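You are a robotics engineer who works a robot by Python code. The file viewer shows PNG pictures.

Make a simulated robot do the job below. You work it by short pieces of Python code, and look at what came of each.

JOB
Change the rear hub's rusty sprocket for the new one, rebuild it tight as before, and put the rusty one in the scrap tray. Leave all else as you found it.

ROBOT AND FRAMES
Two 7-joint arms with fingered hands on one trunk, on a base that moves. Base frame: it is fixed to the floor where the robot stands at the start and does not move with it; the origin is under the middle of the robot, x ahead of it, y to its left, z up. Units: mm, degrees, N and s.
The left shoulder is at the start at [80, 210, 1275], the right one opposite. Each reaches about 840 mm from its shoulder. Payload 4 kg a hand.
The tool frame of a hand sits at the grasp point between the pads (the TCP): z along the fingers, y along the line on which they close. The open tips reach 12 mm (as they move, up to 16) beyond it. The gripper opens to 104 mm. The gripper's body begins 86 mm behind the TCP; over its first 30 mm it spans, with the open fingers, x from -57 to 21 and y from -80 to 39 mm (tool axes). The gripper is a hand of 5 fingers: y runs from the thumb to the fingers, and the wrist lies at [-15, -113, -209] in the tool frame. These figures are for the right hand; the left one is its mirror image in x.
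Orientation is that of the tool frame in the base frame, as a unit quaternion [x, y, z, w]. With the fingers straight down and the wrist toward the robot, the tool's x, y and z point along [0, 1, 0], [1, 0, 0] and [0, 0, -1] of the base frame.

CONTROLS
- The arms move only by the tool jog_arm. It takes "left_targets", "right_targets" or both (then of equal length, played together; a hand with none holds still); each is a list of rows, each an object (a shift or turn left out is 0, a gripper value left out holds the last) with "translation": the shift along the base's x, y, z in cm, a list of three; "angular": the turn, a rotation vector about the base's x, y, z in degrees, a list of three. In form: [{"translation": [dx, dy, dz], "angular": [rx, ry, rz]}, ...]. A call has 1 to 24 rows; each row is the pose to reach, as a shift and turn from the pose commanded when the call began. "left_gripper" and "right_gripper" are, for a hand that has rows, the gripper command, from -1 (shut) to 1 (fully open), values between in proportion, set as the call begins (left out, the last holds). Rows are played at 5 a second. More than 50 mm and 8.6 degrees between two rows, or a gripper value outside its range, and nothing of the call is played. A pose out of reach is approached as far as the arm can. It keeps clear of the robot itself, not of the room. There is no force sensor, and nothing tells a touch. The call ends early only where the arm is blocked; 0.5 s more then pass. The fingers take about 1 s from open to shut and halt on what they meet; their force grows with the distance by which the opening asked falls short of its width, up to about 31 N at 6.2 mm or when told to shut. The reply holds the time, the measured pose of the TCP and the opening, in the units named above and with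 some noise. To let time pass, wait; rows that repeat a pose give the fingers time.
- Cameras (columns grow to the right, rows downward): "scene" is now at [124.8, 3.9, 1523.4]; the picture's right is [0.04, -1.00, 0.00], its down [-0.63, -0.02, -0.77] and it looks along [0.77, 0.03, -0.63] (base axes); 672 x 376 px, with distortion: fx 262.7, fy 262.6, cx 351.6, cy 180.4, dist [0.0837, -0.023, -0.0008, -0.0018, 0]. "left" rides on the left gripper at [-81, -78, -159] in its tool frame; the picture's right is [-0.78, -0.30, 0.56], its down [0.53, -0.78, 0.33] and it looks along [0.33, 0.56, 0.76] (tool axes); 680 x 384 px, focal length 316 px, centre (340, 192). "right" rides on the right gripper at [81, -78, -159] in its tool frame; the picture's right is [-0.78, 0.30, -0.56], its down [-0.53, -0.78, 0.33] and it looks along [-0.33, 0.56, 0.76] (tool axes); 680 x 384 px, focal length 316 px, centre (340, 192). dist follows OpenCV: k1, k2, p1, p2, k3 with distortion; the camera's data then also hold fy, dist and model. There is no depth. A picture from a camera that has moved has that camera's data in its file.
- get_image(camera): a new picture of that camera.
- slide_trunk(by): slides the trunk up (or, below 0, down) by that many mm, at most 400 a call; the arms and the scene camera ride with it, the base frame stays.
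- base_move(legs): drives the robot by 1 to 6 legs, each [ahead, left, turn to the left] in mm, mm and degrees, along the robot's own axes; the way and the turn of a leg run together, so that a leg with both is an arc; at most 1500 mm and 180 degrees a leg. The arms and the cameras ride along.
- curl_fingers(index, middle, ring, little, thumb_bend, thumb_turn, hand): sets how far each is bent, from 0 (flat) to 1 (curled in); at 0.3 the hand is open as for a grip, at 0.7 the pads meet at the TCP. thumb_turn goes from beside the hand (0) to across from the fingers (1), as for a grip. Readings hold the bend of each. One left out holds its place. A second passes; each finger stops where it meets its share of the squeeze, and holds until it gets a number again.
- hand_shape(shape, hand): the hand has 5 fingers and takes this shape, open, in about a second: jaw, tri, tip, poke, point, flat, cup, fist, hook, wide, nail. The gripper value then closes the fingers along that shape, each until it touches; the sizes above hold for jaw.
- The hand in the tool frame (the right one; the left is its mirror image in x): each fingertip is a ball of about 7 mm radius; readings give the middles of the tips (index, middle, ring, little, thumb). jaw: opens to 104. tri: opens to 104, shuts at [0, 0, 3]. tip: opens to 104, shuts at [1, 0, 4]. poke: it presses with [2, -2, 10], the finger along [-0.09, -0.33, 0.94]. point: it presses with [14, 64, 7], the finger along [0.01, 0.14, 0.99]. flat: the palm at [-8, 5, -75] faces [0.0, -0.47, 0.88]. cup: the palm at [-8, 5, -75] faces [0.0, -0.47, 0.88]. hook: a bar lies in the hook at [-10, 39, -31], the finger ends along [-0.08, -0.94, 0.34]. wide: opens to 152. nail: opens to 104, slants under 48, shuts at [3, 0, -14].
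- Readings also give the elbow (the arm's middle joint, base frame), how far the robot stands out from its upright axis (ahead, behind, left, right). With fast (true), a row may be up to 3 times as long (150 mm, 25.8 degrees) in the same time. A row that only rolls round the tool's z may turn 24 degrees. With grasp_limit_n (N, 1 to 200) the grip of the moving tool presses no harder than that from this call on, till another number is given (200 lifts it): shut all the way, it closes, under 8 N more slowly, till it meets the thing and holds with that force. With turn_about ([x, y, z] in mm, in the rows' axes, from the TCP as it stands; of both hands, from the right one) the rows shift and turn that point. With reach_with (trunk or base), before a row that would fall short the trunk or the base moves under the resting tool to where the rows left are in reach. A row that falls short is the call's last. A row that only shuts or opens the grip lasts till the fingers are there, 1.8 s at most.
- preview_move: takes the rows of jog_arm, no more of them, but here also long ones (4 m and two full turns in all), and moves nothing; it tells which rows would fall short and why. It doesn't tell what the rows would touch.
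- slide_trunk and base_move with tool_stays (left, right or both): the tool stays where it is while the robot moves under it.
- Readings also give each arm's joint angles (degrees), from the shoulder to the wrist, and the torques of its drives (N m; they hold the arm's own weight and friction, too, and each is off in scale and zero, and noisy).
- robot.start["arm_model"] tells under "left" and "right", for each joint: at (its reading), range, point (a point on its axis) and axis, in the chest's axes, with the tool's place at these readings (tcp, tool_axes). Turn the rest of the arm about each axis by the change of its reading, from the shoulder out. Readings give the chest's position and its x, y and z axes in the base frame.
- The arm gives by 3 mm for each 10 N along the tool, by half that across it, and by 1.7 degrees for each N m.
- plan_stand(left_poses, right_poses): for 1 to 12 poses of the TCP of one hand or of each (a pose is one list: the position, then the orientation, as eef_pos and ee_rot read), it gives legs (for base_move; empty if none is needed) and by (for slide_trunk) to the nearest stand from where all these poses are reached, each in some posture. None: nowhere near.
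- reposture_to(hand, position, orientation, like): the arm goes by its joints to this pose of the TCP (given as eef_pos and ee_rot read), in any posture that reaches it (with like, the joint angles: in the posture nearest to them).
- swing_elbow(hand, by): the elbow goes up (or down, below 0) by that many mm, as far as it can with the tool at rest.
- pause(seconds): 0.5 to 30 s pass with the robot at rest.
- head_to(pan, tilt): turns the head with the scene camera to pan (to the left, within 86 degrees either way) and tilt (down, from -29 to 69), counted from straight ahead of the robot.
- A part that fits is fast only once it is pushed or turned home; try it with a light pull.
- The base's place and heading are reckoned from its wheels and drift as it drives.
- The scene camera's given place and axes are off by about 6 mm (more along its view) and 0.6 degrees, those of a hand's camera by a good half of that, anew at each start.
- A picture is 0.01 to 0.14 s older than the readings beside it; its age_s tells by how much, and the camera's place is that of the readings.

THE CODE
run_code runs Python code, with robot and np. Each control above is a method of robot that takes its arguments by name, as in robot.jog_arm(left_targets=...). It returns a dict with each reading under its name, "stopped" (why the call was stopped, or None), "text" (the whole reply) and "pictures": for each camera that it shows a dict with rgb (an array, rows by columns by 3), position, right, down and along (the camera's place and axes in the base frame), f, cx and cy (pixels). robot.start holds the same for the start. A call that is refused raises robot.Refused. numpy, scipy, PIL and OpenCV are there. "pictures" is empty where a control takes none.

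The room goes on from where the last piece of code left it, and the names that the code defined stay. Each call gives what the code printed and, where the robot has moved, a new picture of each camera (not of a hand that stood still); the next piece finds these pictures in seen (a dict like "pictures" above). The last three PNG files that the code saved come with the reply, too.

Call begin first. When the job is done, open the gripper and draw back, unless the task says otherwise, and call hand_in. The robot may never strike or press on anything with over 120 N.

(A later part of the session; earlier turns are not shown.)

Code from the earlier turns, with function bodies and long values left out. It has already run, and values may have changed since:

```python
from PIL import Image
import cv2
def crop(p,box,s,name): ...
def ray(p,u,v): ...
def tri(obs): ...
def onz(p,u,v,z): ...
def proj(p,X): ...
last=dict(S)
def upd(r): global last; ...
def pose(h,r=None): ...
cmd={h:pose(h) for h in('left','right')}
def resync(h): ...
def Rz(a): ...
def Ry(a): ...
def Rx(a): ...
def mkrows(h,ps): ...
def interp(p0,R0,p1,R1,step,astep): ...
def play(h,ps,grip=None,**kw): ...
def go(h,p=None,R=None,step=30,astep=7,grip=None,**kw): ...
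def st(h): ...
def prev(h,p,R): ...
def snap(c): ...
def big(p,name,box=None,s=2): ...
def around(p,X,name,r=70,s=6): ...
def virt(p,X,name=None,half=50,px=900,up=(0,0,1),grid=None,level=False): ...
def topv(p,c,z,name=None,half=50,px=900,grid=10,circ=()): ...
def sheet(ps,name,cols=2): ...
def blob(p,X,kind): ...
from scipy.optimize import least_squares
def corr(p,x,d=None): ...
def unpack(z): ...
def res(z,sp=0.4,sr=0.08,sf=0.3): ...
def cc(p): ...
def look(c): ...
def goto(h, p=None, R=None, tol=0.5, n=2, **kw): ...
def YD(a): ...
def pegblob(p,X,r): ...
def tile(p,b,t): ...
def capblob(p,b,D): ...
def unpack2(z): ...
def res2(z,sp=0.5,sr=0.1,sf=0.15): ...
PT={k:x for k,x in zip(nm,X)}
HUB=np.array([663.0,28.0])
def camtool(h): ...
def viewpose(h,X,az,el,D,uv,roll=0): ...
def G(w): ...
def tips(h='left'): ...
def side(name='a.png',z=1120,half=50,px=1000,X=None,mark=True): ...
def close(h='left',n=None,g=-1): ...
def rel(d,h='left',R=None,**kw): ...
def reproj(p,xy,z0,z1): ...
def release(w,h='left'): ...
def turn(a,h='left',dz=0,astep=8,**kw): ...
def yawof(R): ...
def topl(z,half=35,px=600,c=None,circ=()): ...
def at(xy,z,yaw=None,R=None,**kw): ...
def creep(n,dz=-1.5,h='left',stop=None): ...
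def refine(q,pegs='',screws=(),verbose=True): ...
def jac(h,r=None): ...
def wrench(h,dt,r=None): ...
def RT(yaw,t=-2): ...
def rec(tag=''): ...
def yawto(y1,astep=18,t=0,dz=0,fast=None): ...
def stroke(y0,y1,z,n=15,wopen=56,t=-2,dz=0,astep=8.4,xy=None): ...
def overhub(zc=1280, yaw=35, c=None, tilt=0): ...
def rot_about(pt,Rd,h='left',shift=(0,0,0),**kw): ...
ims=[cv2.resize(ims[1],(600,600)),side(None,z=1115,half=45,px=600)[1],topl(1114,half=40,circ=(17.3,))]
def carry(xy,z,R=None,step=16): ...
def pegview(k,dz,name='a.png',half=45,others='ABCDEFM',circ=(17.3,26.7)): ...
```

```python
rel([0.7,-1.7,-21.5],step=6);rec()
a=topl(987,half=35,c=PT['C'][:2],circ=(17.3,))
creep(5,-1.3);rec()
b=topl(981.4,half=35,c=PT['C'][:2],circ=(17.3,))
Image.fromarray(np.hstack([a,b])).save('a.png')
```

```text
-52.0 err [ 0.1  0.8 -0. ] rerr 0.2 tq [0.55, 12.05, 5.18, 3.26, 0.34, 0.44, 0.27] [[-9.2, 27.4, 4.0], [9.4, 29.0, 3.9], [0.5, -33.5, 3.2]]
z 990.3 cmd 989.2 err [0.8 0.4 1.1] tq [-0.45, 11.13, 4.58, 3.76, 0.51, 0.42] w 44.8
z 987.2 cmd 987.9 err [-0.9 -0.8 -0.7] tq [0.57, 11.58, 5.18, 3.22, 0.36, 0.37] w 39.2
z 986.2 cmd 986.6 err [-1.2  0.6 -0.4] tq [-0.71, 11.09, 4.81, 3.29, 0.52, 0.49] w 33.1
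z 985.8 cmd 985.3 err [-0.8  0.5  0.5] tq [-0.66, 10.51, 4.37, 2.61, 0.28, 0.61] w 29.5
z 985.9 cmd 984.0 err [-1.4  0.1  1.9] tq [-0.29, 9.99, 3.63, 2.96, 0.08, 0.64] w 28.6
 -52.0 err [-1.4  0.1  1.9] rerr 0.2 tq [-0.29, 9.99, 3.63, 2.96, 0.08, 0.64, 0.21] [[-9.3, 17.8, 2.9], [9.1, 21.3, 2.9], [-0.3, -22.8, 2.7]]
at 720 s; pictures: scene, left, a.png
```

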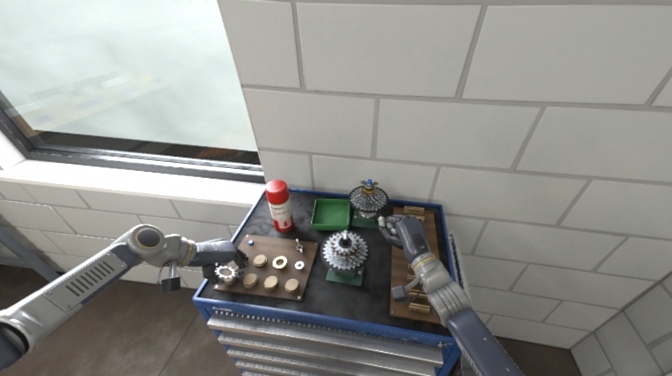

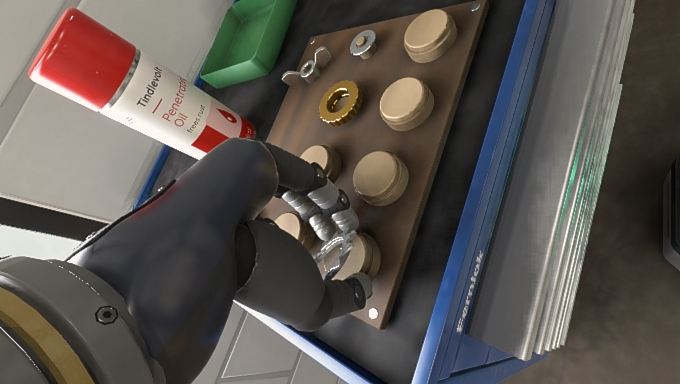

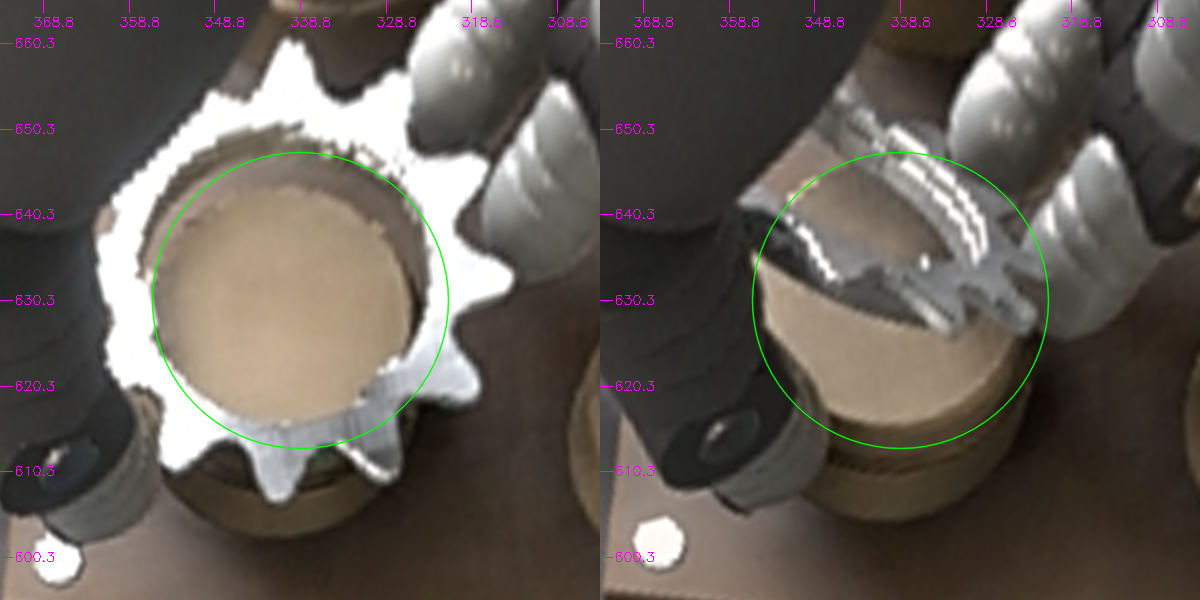

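```python
ims=[]
rel([0,0,1])
for w in (36,42,48):
    release(w);print(w,last['left_width'],last['left_fingertips'][0],last['left_fingertips'][1],last['left_fingertips'][4]);ims.append(topl(981.4,half=40,c=PT['C'][:2],circ=(16.3,)))
Image.fromarray(np.hstack(ims)).save('a.png')
```

```text
36 35.4 [-8.3, 21.5, 3.4] [8.8, 24.5, 3.0] [-1.0, -28.1, 3.3]
42 43.2 [-9.1, 28.1, 4.1] [8.5, 28.4, 4.1] [0.0, -30.2, 2.8]
48 47.6 [-9.3, 32.1, 4.0] [8.1, 30.9, 3.8] [-0.4, -32.8, 2.9]
at 725 s; pictures: scene, left, a.png
```

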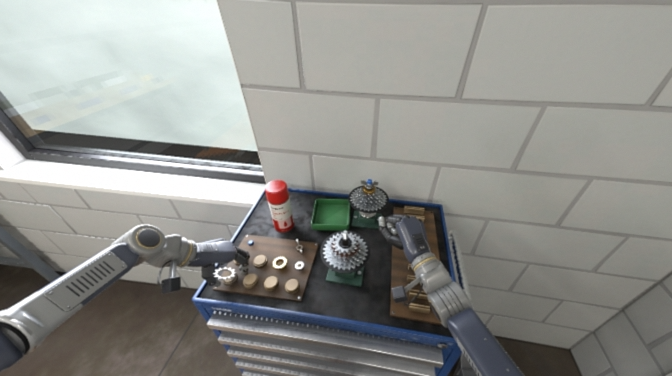

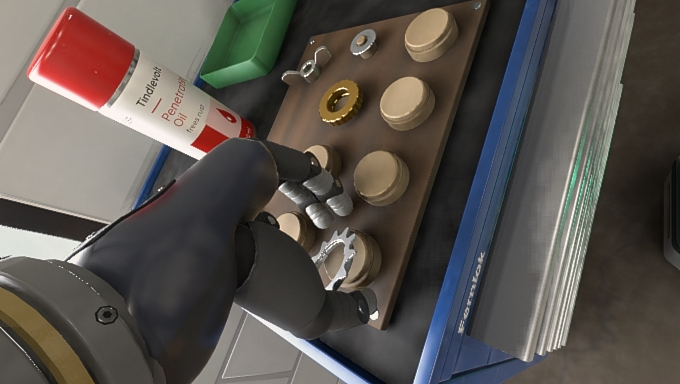

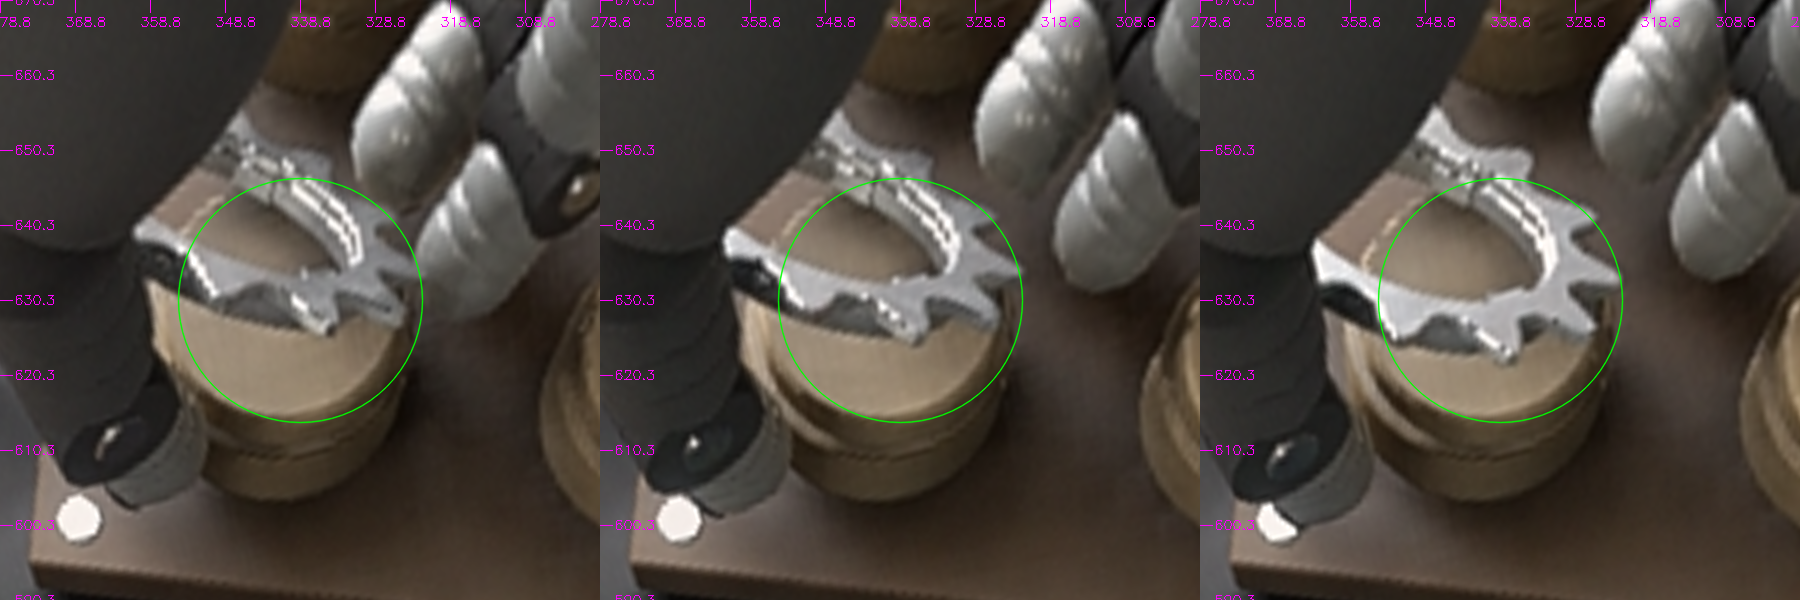

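```python
ims=[]
release(55);ims.append(topl(981.4,half=40,c=PT['C'][:2],circ=(16.3,)))
yt=cmd['left'][1].apply([0,1,0]);yt[2]=0
rel(yt*5,step=1);ims.append(topl(981.4,half=40,c=PT['C'][:2],circ=(16.3,)));rec()
rel(yt*3,step=1);ims.append(topl(981.4,half=40,c=PT['C'][:2],circ=(16.3,)));rec()
Image.fromarray(np.hstack(ims)).save('a.png')
```

```text
-52.0 err [-0.8 -0.2 -1. ] rerr 0.1 tq [0.26, 12.38, 5.04, 3.44, 0.38, 0.39, 0.27] [[-9.4, 35.6, 4.2], [7.6, 35.1, 3.8], [-0.4, -35.6, 2.5]]
 -52.0 err [-0.7 -0.4 -0.3] rerr 0.1 tq [0.28, 12.15, 4.64, 3.39, 0.4, 0.51, 0.27] [[-9.4, 35.6, 4.2], [7.6, 35.1, 3.8], [-0.4, -35.6, 2.5]]
at 728 s; pictures: scene, left, a.png
```

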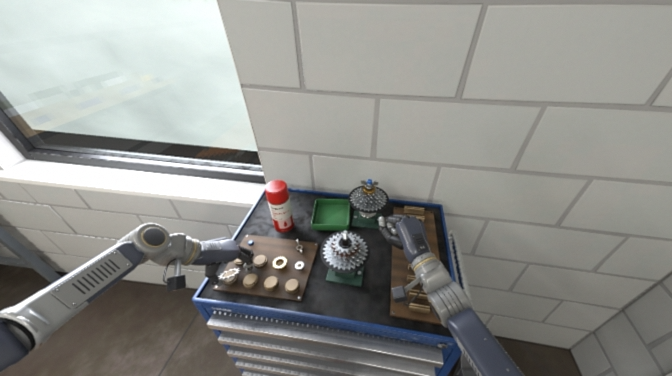

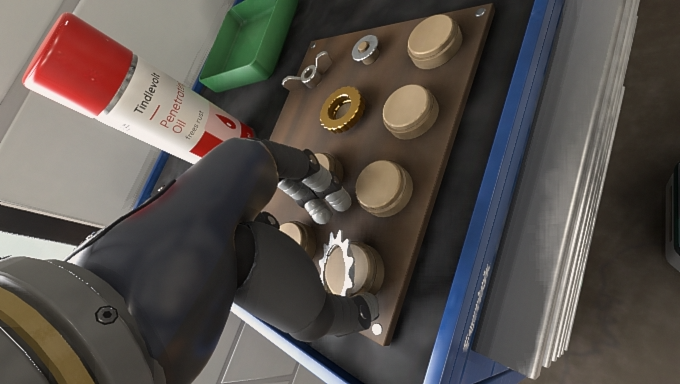

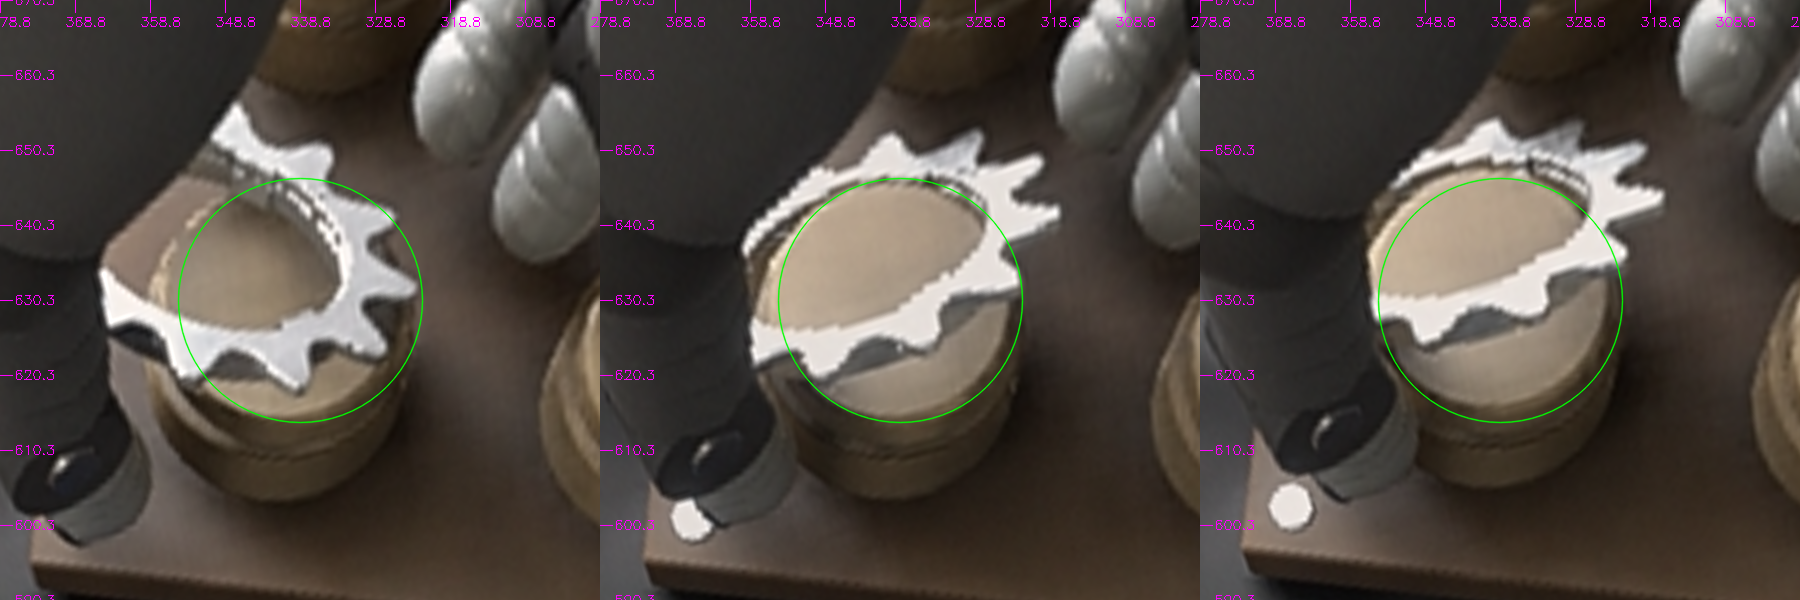

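```python
ims=[]
rel(-yt*4,step=1);ims.append(topl(981.4,half=40,c=PT['C'][:2],circ=(16.3,)))
rel(-yt*5,step=1);ims.append(topl(981.4,half=40,c=PT['C'][:2],circ=(16.3,)))
release(64);ims.append(topl(981.4,half=40,c=PT['C'][:2],circ=(16.3,)))
Image.fromarray(np.hstack(ims)).save('a.png')
```

```text
at 731 s; pictures: scene, left, a.png
```

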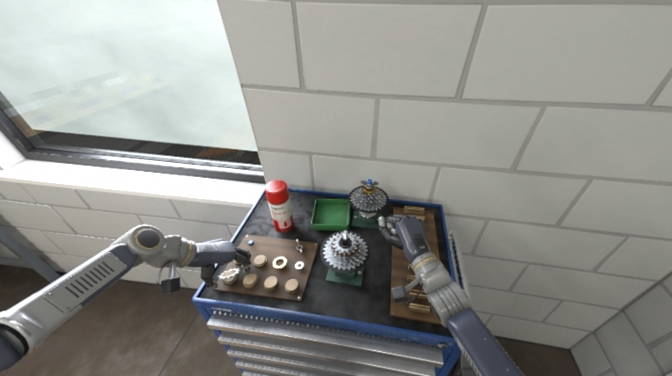

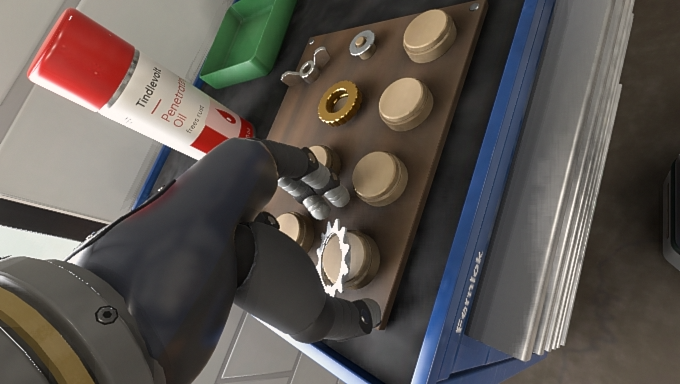

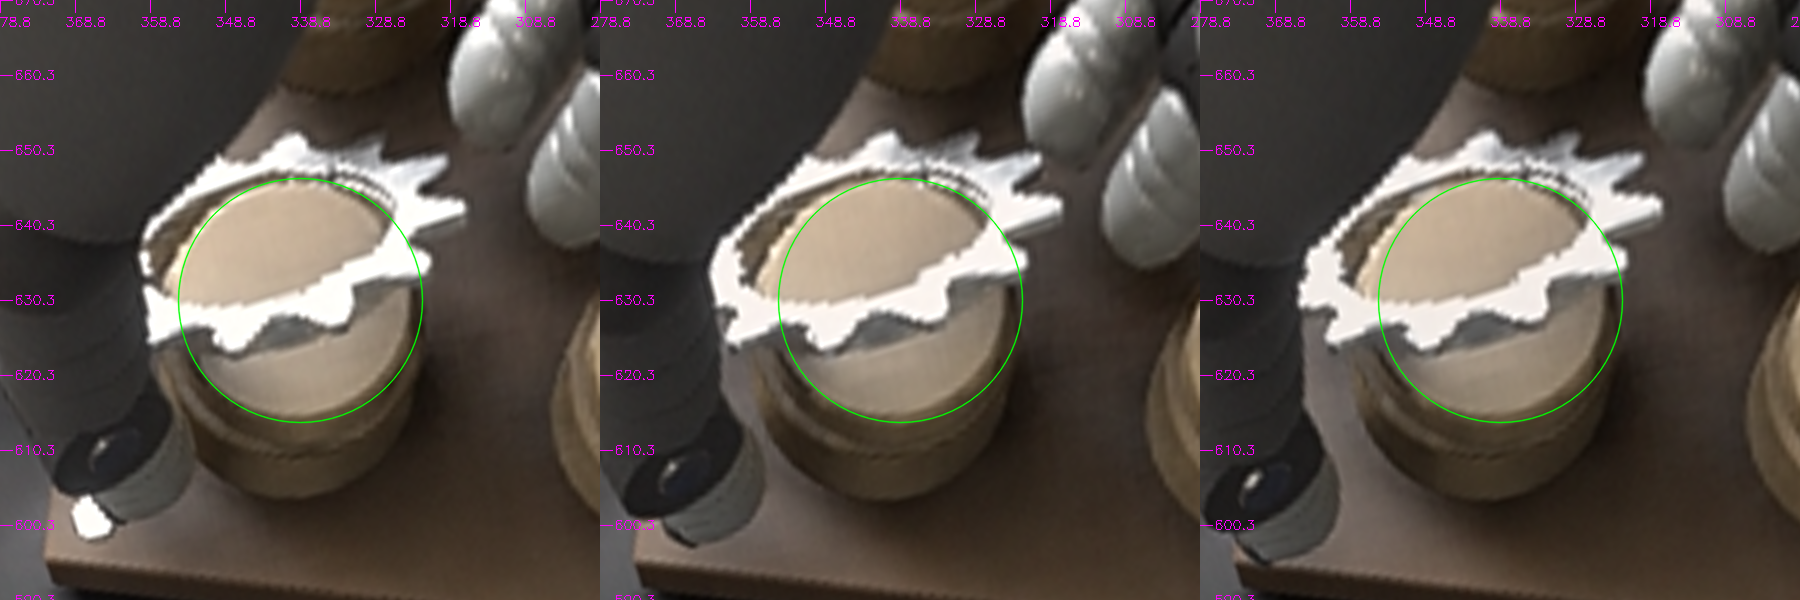

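```python
rel([0,0,45],step=6)
V=[]
for pos,yaw in [([630,339,1040],-52),([655,345,1040],38),([640,335,1040],-100)]:
    at(pos,pos[2],R=YD(yaw),astep=8);V.append(look('left'))
Image.fromarray(np.hstack([virt(v,PT['C'],half=40,px=600,grid=10) for v in V])).save('a.png')
print([v['position'] for v in V])
```

```text
[array([ 512.47,  350.2 , 1200.31]), array([ 645.51,  227.06, 1199.81]), array([ 571.22,  430.48, 1200.09])]
at 741 s; pictures: scene, left, a.png
```

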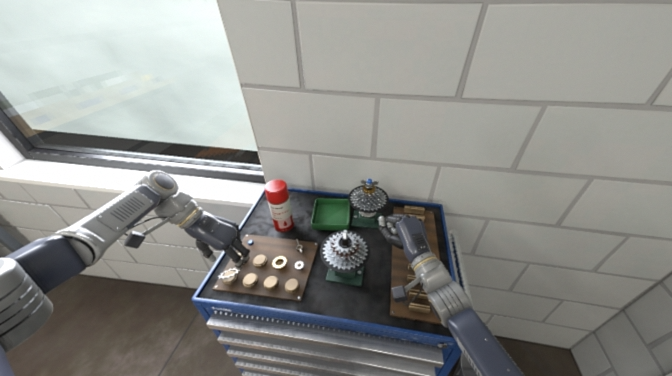

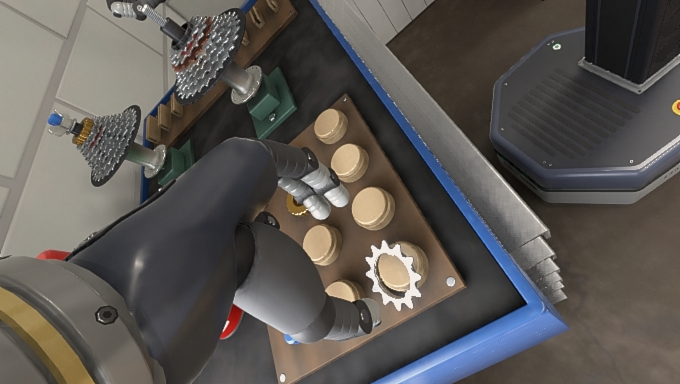

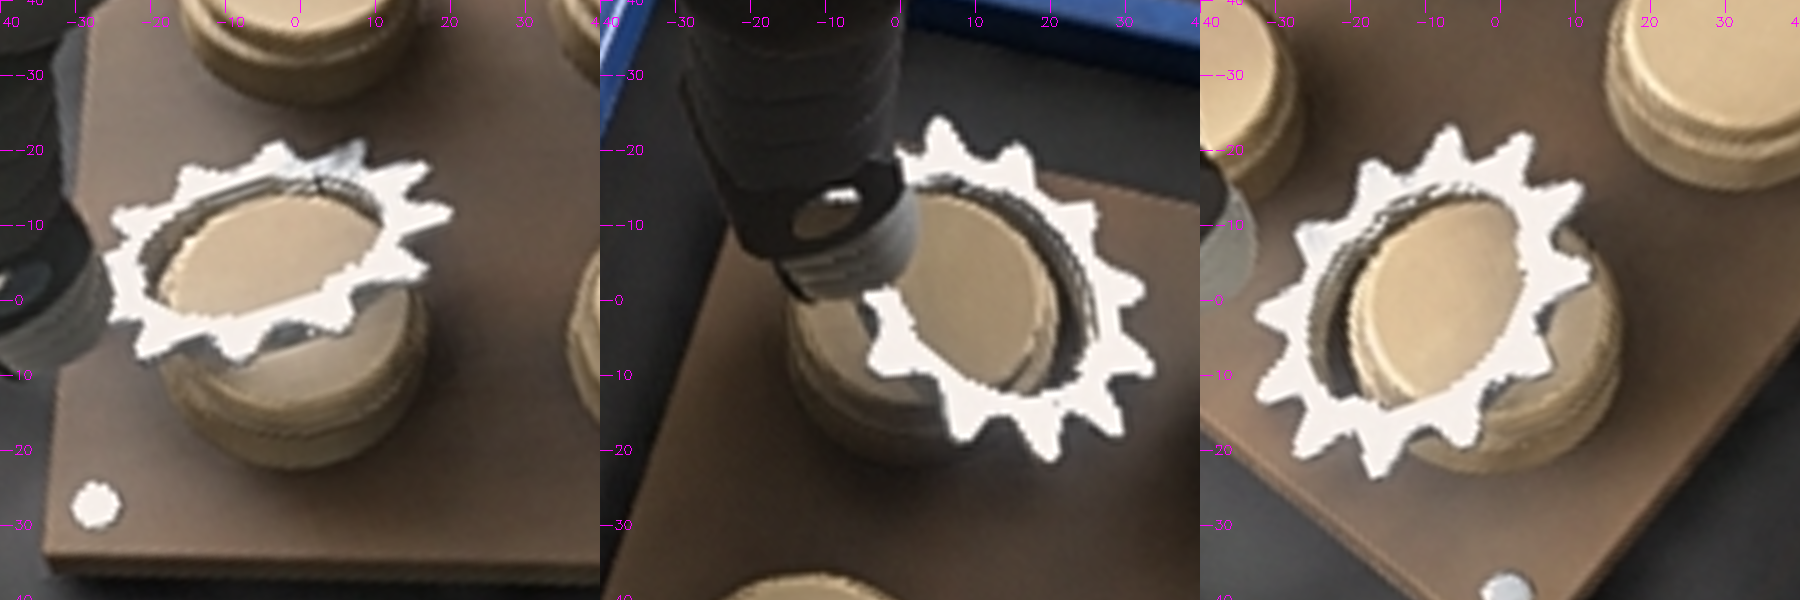

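```python
def vray(p,X,half,px,u,v,up=(0,0,1)):
    o=np.array(p['position'],float);X=np.array(X,float);a=X-o;a/=np.linalg.norm(a)
    r=np.cross(a,up);r/=np.linalg.norm(r);d=np.cross(a,r)
    P=X+(u-px/2)*2*half/px*r+(v-px/2)*2*half/px*d
    return o,(P-o)/np.linalg.norm(P-o)
def fitcircle(rays,c0,n0,R):
    def un(z):
        n=np.array([z[3],z[4],1.]);return z[:3],n/np.linalg.norm(n)
    def f(z):
        c,n=un(z);return [np.linalg.norm(o+d*((c-o)@n)/(d@n)-c)-R for o,d in rays]
    s=least_squares(f,np.r_[c0,n0[0]/n0[2],n0[1]/n0[2]],loss='soft_l1');c,n=un(s.x)
    print('centre',c.round(1),'tilt',np.degrees(np.arccos(n[2])).round(1),'downhill az',np.degrees(np.arctan2(n[1],n[0])).round(0),'rms',np.sqrt((s.fun**2).mean()).round(2));return c,n
T=[[(279,143),(362,141),(429,164),(451,213),(430,270),(349,330),(240,362),(140,358),(107,318),(115,207),(188,167)],
[(340,118),(422,145),(494,203),(544,287),(555,371),(520,435),(452,462),(357,442),(268,365)],
[(250,127),(332,133),(383,181),(390,274),(350,372),(273,445),(177,477),(97,455),(56,397),(55,314),(98,224),(163,162)]]
V2=[refine(v,o)[0] for v,o in zip(V,['DEF','BDE','DEF'])]
def reray(v,v2,o,d):
    M=np.stack([v['right'],v['down'],v['along']],1);M2=np.stack([v2['right'],v2['down'],v2['along']],1)
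    return v2['position'],M2@M.T@d
rays=[reray(v,v2,*vray(v,PT['C'],40,600,*t)) for v,v2,tt in zip(V,V2,T) for t in tt]
cS,nS=fitcircle(rays,PT['C']+[8,2,3],[.4,.2,.9],26.5);print(cS-PT['C'])
```

```text
refine ['D', 'E', 'F'] [-0.07 -0.17  0.44 -0.05 -0.01 -0.05] rms 0.35
refine ['B', 'D'] [-1.96  0.08 -1.84 -0.01  0.12 -0.05] rms 0.21
refine ['D', 'E', 'F'] [-0.29 -0.55  0.18 -0.04  0.01 -0.08] rms 0.38
centre [640.1 342.6 980.8] tilt 29.0 downhill az 21.0 rms 0.66
[ 9.85  3.82 -0.6 ]
at 741 s; pictures: none, as the robot has not moved
```

```python
rel([0,0,60]);at([640,250],1180,R=YD(-50),astep=8);at(HUB,1175,grip=G(66));at(HUB,1115,step=15);goto('left',[*HUB,1100.3],step=4);rec();print(tips().round(1)[[0,1,4]])
ims=[side(None,z=1105,half=45,px=600)[1]]
close(n=2);close();ims.append(side(None,z=1105,half=45,px=600)[1]);rec()
for i in range(4):
    rel([0,0,0.6]);rel([0,0,0]);rec()
ims.append(side(None,z=1105,half=45,px=600)[1])
Image.fromarray(np.hstack(ims)).save('a.png')
```

```text
-50.0 err [-0.8  0.3  1.1] rerr -0.1 tq [0.16, 12.11, 5.28, 0.33, -0.3, 0.9, 0.21] [[-9.0, 40.5, 3.7], [7.9, 39.6, 4.4], [-0.3, -40.6, 3.1]]
[[ 680.5   -9.3 1097.1]
 [ 692.9    2.3 1096.4]
 [ 635.1   58.6 1097.7]]
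closed w 53.5 tips [[-8.3, 33.4, 3.8], [9.4, 33.7, 3.7]] [-0.1, -35.4, 3.6]
closed w 53.5 tips [[-8.3, 33.4, 3.8], [9.4, 33.7, 3.7]] [-0.1, -35.4, 3.6]
 -50.0 err [-0.1 -0.1  0.2] rerr -0.1 tq [0.29, 11.63, 4.23, 0.43, -0.29, 0.35, 0.22] [[-8.3, 33.4, 3.8], [9.4, 33.7, 3.7], [-0.1, -35.4, 3.6]]
 -50.0 err [-0.1 -0.1 -0.4] rerr -0.1 tq [0.71, 11.88, 4.47, 0.2, -0.25, 0.38, 0.26] [[-8.3, 33.4, 3.8], [9.4, 33.7, 3.7], [-0.1, -35.4, 3.6]]
 -50.0 err [-0.8 -1.1  0.9] rerr -0.1 tq [0.13, 11.57, 4.81, 0.72, -0.25, 0.47, 0.26] [[-8.6, 32.2, 4.7], [9.0, 32.3, 3.7], [-0.4, -34.3, 1.9]]
 -50.0 err [-0.9 -1.2  0.3] rerr -0.1 tq [0.24, 11.47, 4.54, 0.58, -0.21, 0.5, 0.24] [[-8.2, 31.7, 4.0], [9.0, 32.3, 3.7], [-0.4, -34.3, 1.9]]
 -50.0 err [-0.4  0.7  0.1] rerr -0.1 tq [0.55, 12.31, 5.43, 0.42, -0.3, 0.72, 0.23] [[-8.2, 31.7, 4.0], [9.0, 32.3, 3.7], [-0.4, -34.3, 1.9]]
at 755 s; pictures: scene, left, a.png
```

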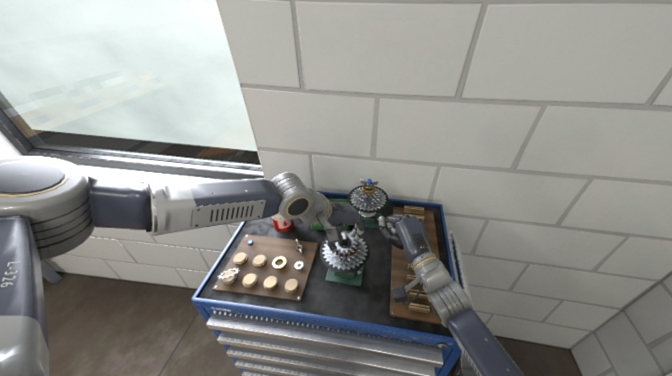

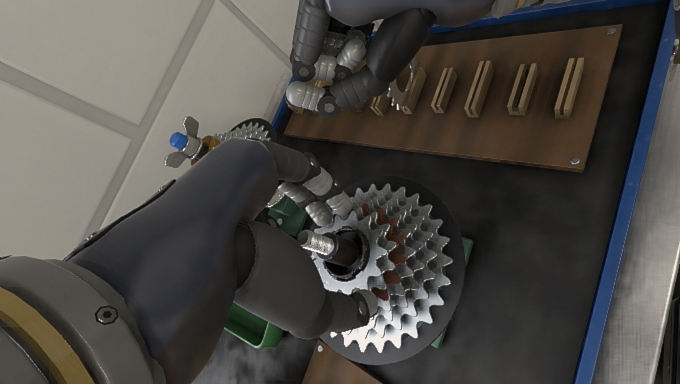

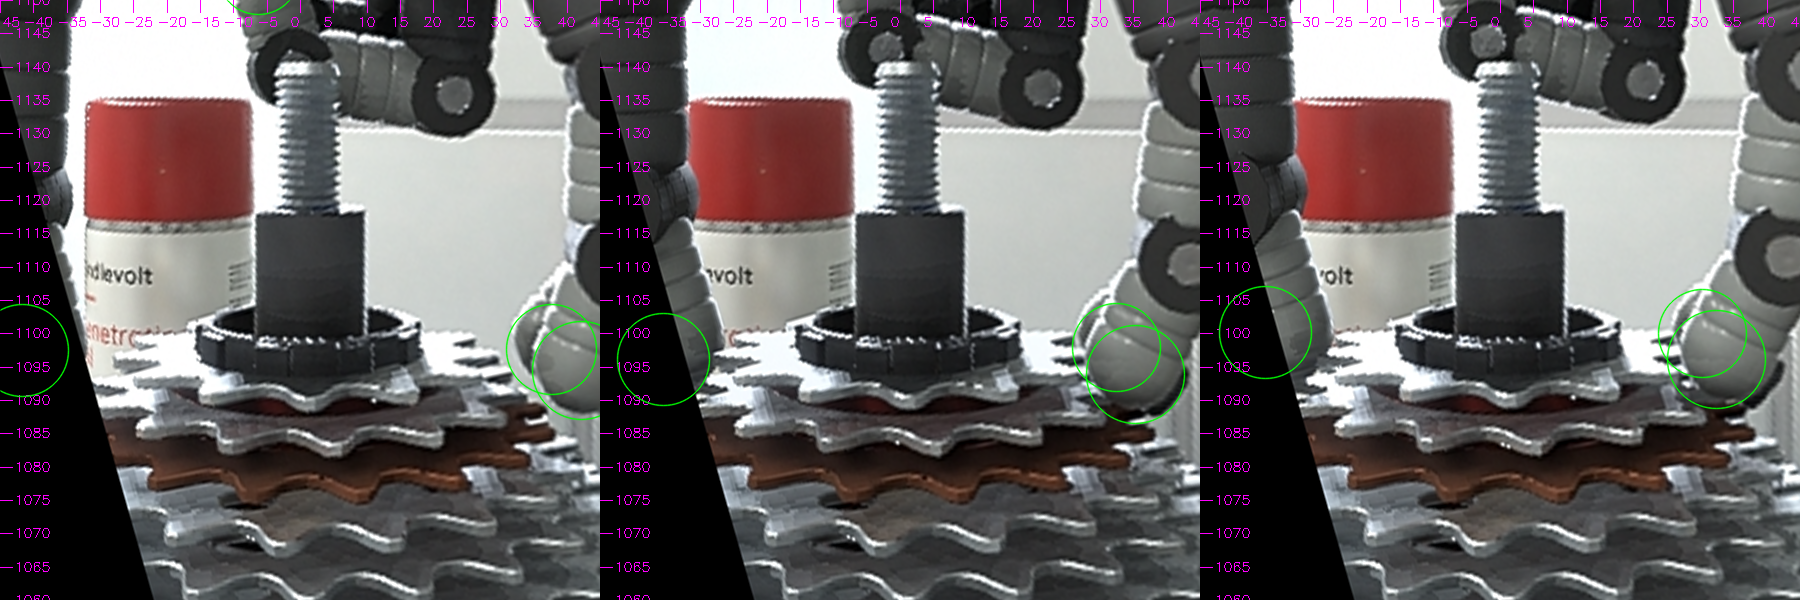

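```python
ims=[]
for i in range(3):
    rel([0,0,1.5],step=0.75);rec();ims.append(side(None,z=1105,half=45,px=600)[1])
Image.fromarray(np.hstack(ims)).save('a.png')
```

```text
-50.0 err [-1.1 -1.3 -0.2] rerr -0.1 tq [0.46, 12.96, 5.39, 0.12, -0.28, 0.78, 0.28] [[-9.0, 32.6, 3.7], [9.0, 32.3, 3.7], [-0.4, -34.3, 1.9]]
 -50.0 err [0.4 0.4 1.3] rerr -0.1 tq [0.65, 11.61, 5.07, 0.24, -0.2, 0.53, 0.17] [[-8.6, 29.5, 4.2], [8.6, 30.0, 4.6], [0.3, -31.4, 3.4]]
 -50.0 err [ 0.9  0.  -0.2] rerr -0.2 tq [0.63, 11.6, 5.12, 0.03, -0.27, 0.36, 0.16] [[-8.9, 26.5, 4.2], [8.7, 29.1, 4.0], [-0.3, -28.0, 2.3]]
at 758 s; pictures: scene, left, a.png
```

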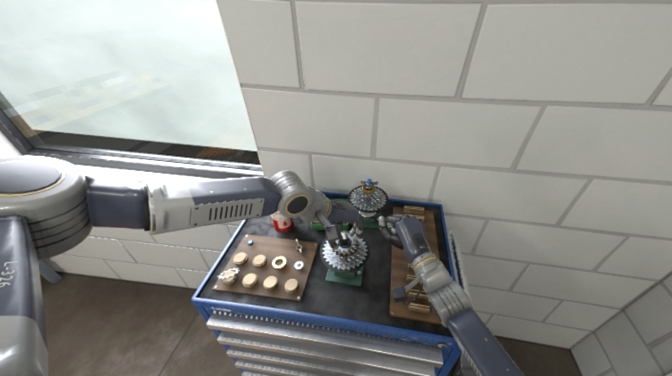

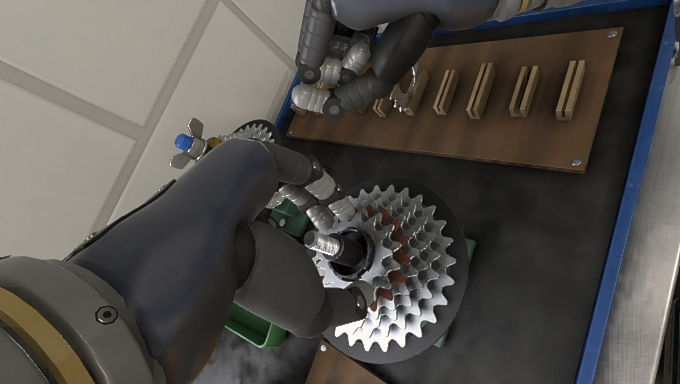

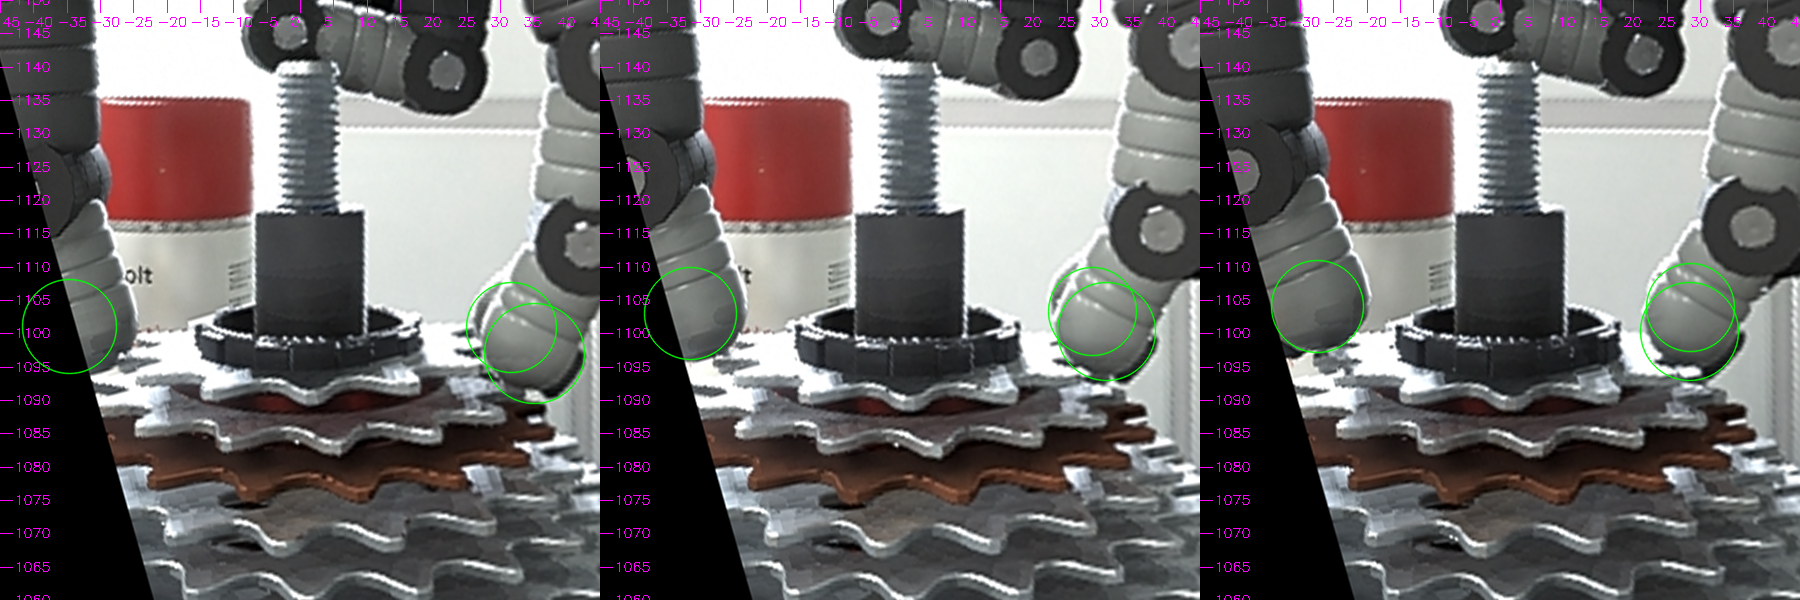

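```python
release(64);goto('left',[*HUB,1098.5],YD(-50)*Rx(-0.7),step=3);rec()
close(n=10);rec();ims=[side(None,z=1105,half=45,px=600)[1]];print(tips().round(1)[[0,1,4]])
rel([0,0,4],step=4);rec();ims.append(side(None,z=1105,half=45,px=600)[1])
rel([0,0,8],step=4);rec();ims.append(side(None,z=1105,half=45,px=600)[1])
Image.fromarray(np.hstack(ims)).save('a.png')
```

```text
-50.0 err [0.6 0.4 0.2] rerr -0.2 tq [0.51, 12.14, 5.14, 0.53, -0.23, 0.84, 0.23] [[-9.1, 39.3, 4.3], [9.3, 38.4, 4.2], [-0.7, -39.6, 3.9]]
closed w 49.1 tips [[-8.4, 30.9, 5.0], [9.6, 33.4, 3.7]] [-0.3, -32.0, 2.6]
 -50.0 err [ 0.7 -0.4  2.9] rerr -0.1 tq [0.4, 11.1, 3.82, 0.83, -0.28, 0.36, 0.26] [[-8.4, 30.9, 5.0], [9.6, 33.4, 3.7], [-0.3, -32.0, 2.6]]
[[ 676.5   -1.9 1097.1]
 [ 691.9    7.8 1098.4]
 [ 642.4   51.6 1098.5]]
 -50.0 err [ 0.1 -0.5 -0.4] rerr -0.1 tq [1.32, 12.77, 4.93, 0.9, -0.21, 0.33, 0.16] [[-7.7, 29.3, 4.2], [9.3, 31.8, 3.3], [0.1, -29.8, 3.0]]
 -50.0 err [-0.5 -1.6  0.6] rerr -0.1 tq [0.0, 12.28, 4.89, 0.89, -0.22, 0.76, 0.29] [[-7.1, 26.1, 4.2], [8.9, 28.3, 4.2], [-0.3, -25.3, 2.1]]
at 765 s; pictures: scene, left, a.png
```

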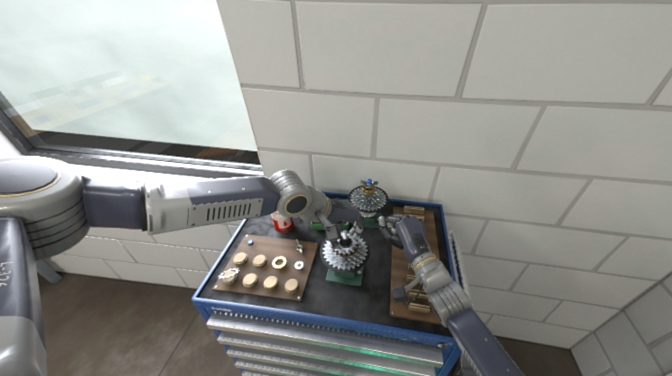

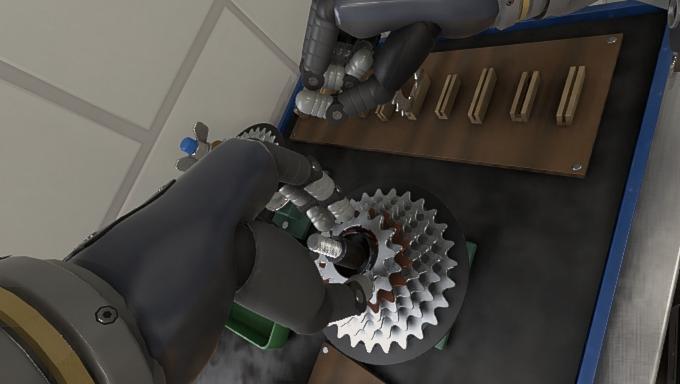

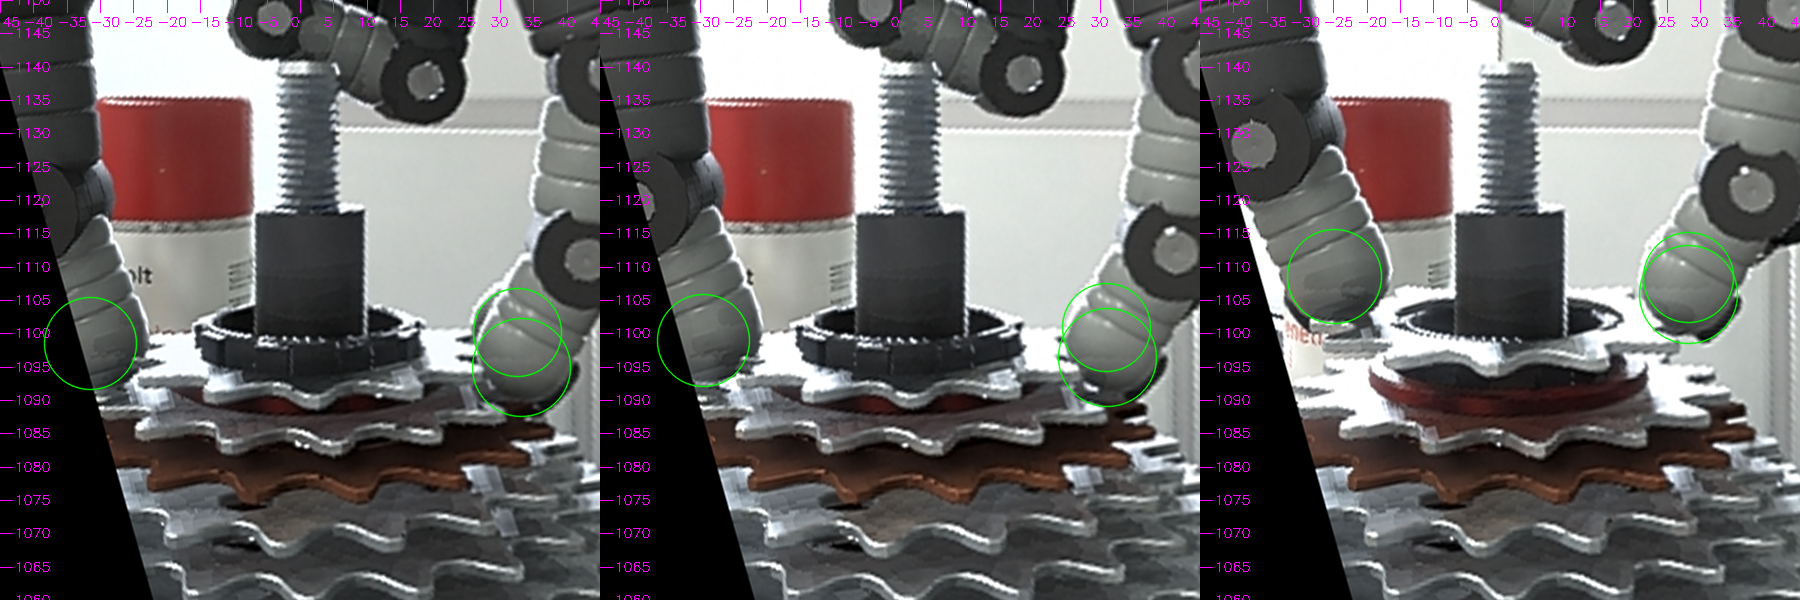

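```python
rel([0,0,12],step=3);rec();ims=[side(None,z=1118,half=42,px=800,mark=False)[1]]
p0,R0=cmd['left']
play('left',[(p0+[0,0,d],R0) for d in (8,0,8,0,8,0)]+[(p0+[d,0,0],R0) for d in (3,-3,3,0)]);upd(robot.pause(seconds=6));rec()
ims.append(side(None,z=1118,half=42,px=800,mark=False)[1])
Image.fromarray(np.hstack(ims)).save('a.png')
Image.fromarray(topl(pose('left')[0][2]-10,half=40,px=800,circ=(17.3,29))).save('b.png')
```

```text
-50.0 err [-0.5 -1.1 -1.6] rerr -0.1 tq [0.07, 12.07, 6.16, 0.29, -0.2, 0.85, 0.2] [[-7.1, 26.1, 4.2], [8.9, 28.3, 4.2], [-0.3, -25.3, 2.1]]
 -50.0 err [-0.  -0.3 -1. ] rerr -0.1 tq [0.44, 12.72, 5.7, 0.46, -0.25, 0.93, 0.22] [[-7.1, 26.1, 4.2], [8.9, 28.3, 4.2], [-0.3, -25.3, 2.1]]
at 775 s; pictures: scene, left, a.png, b.png
```

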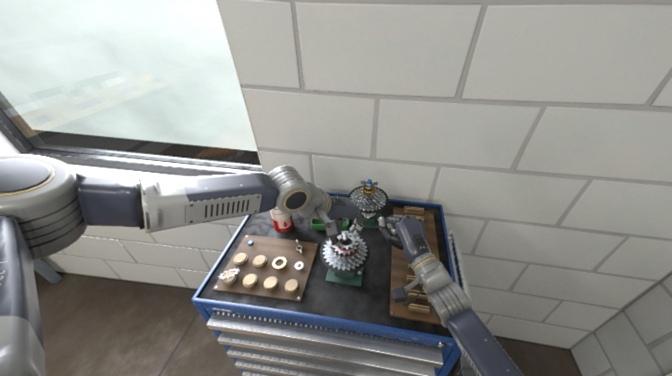

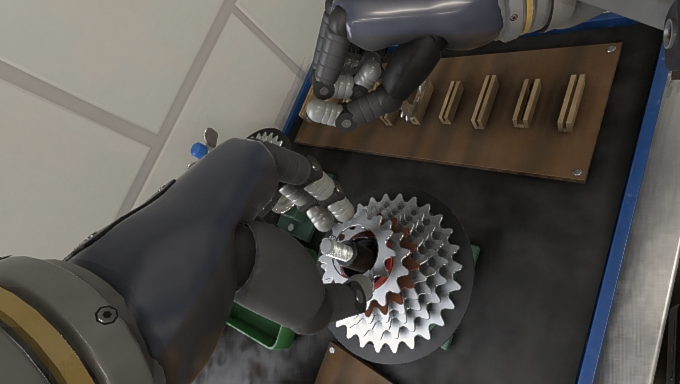

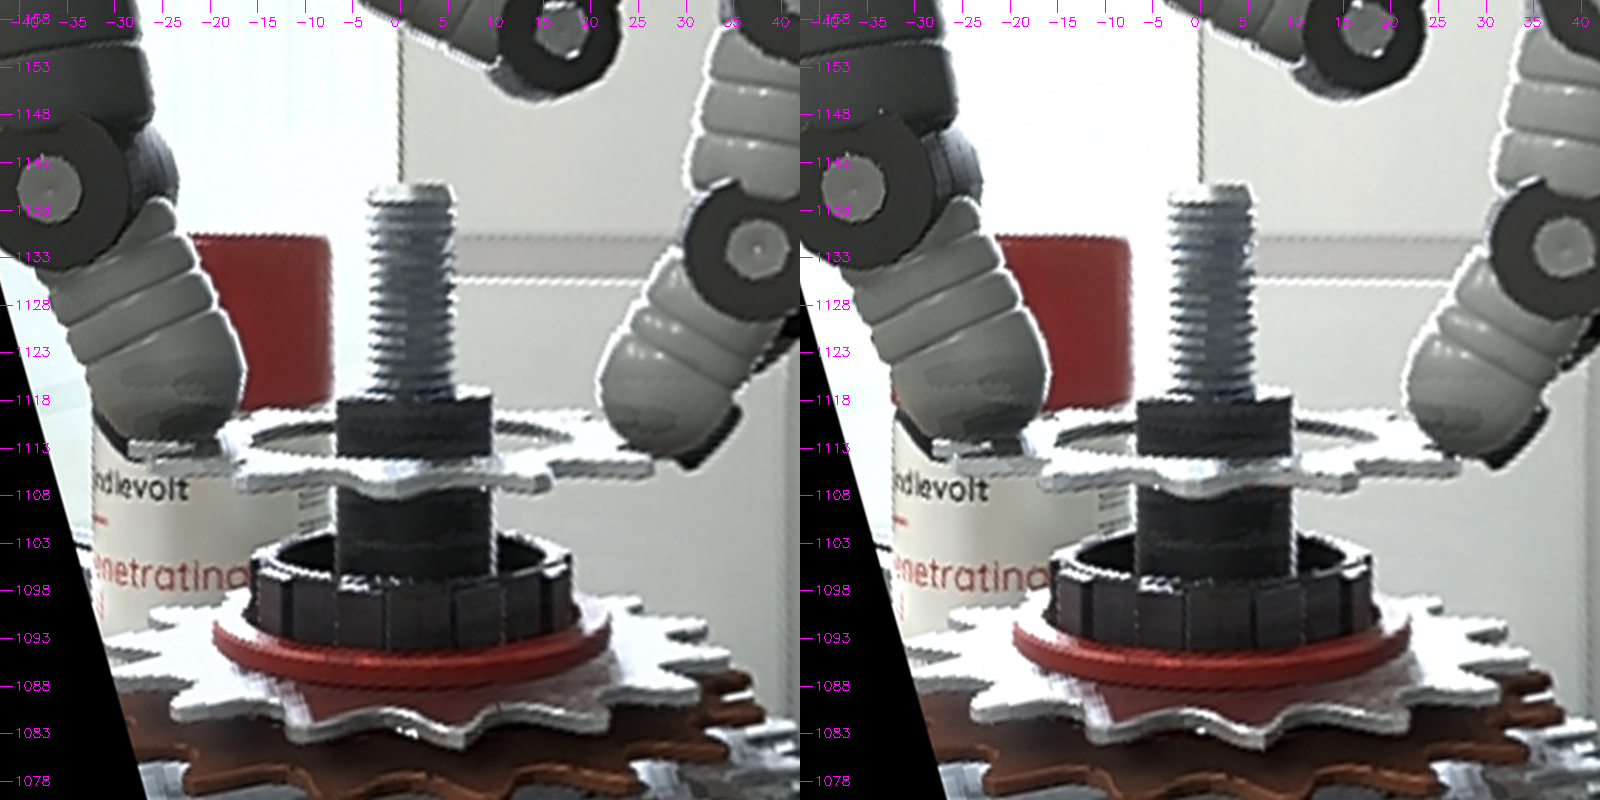

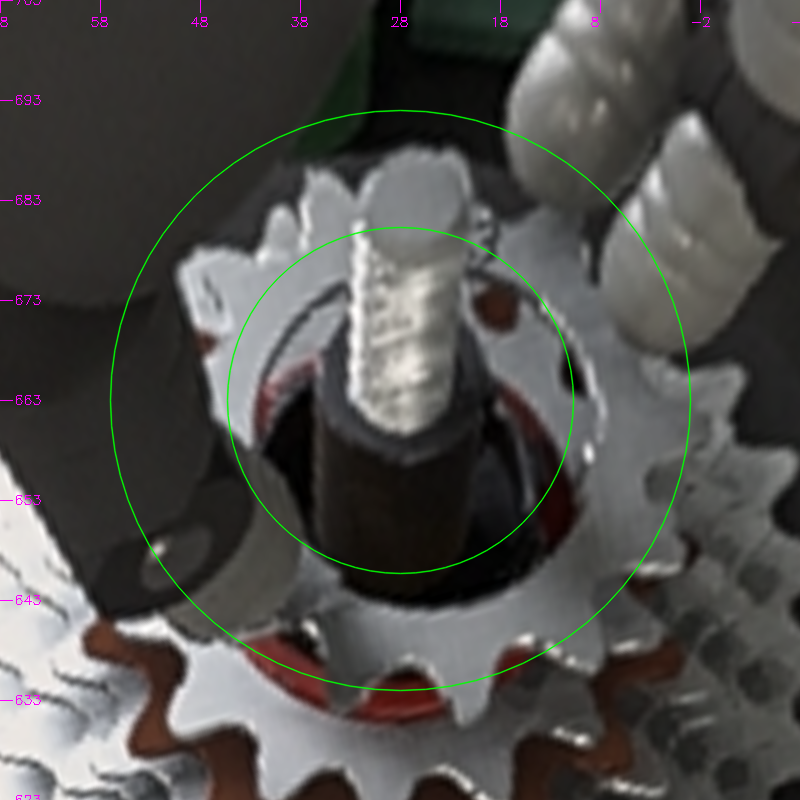

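```python
rel([1,1,40],step=5);rec()
carry([635,140],1165);carry(PT['F'][:2]+[2,2],1150);carry(PT['F'][:2]+[2,2],1015,step=12);rec()
l2=pegview('F',-10,others='ED',circ=(17.3,29))
```

```text
-50.0 err [-0.9  0.   0.3] rerr -0.1 tq [0.8, 12.2, 5.74, 0.1, -0.34, 0.8, 0.36] [[-7.1, 26.1, 4.2], [8.9, 28.3, 4.2], [-0.3, -25.3, 2.1]]
 -50.0 err [ 0.1  1.5 -1. ] rerr -0.2 tq [0.76, 10.24, 5.17, 2.54, -0.12, 0.87, 0.18] [[-7.1, 26.1, 4.2], [8.9, 28.3, 4.2], [-0.3, -25.3, 2.1]]
refine ['E'] [ 0.44  0.4   0.37  0.03 -0.04  0.01] rms 0.02
plate z 1004.3687706630578
at 783 s; pictures: scene, left, a.png
```

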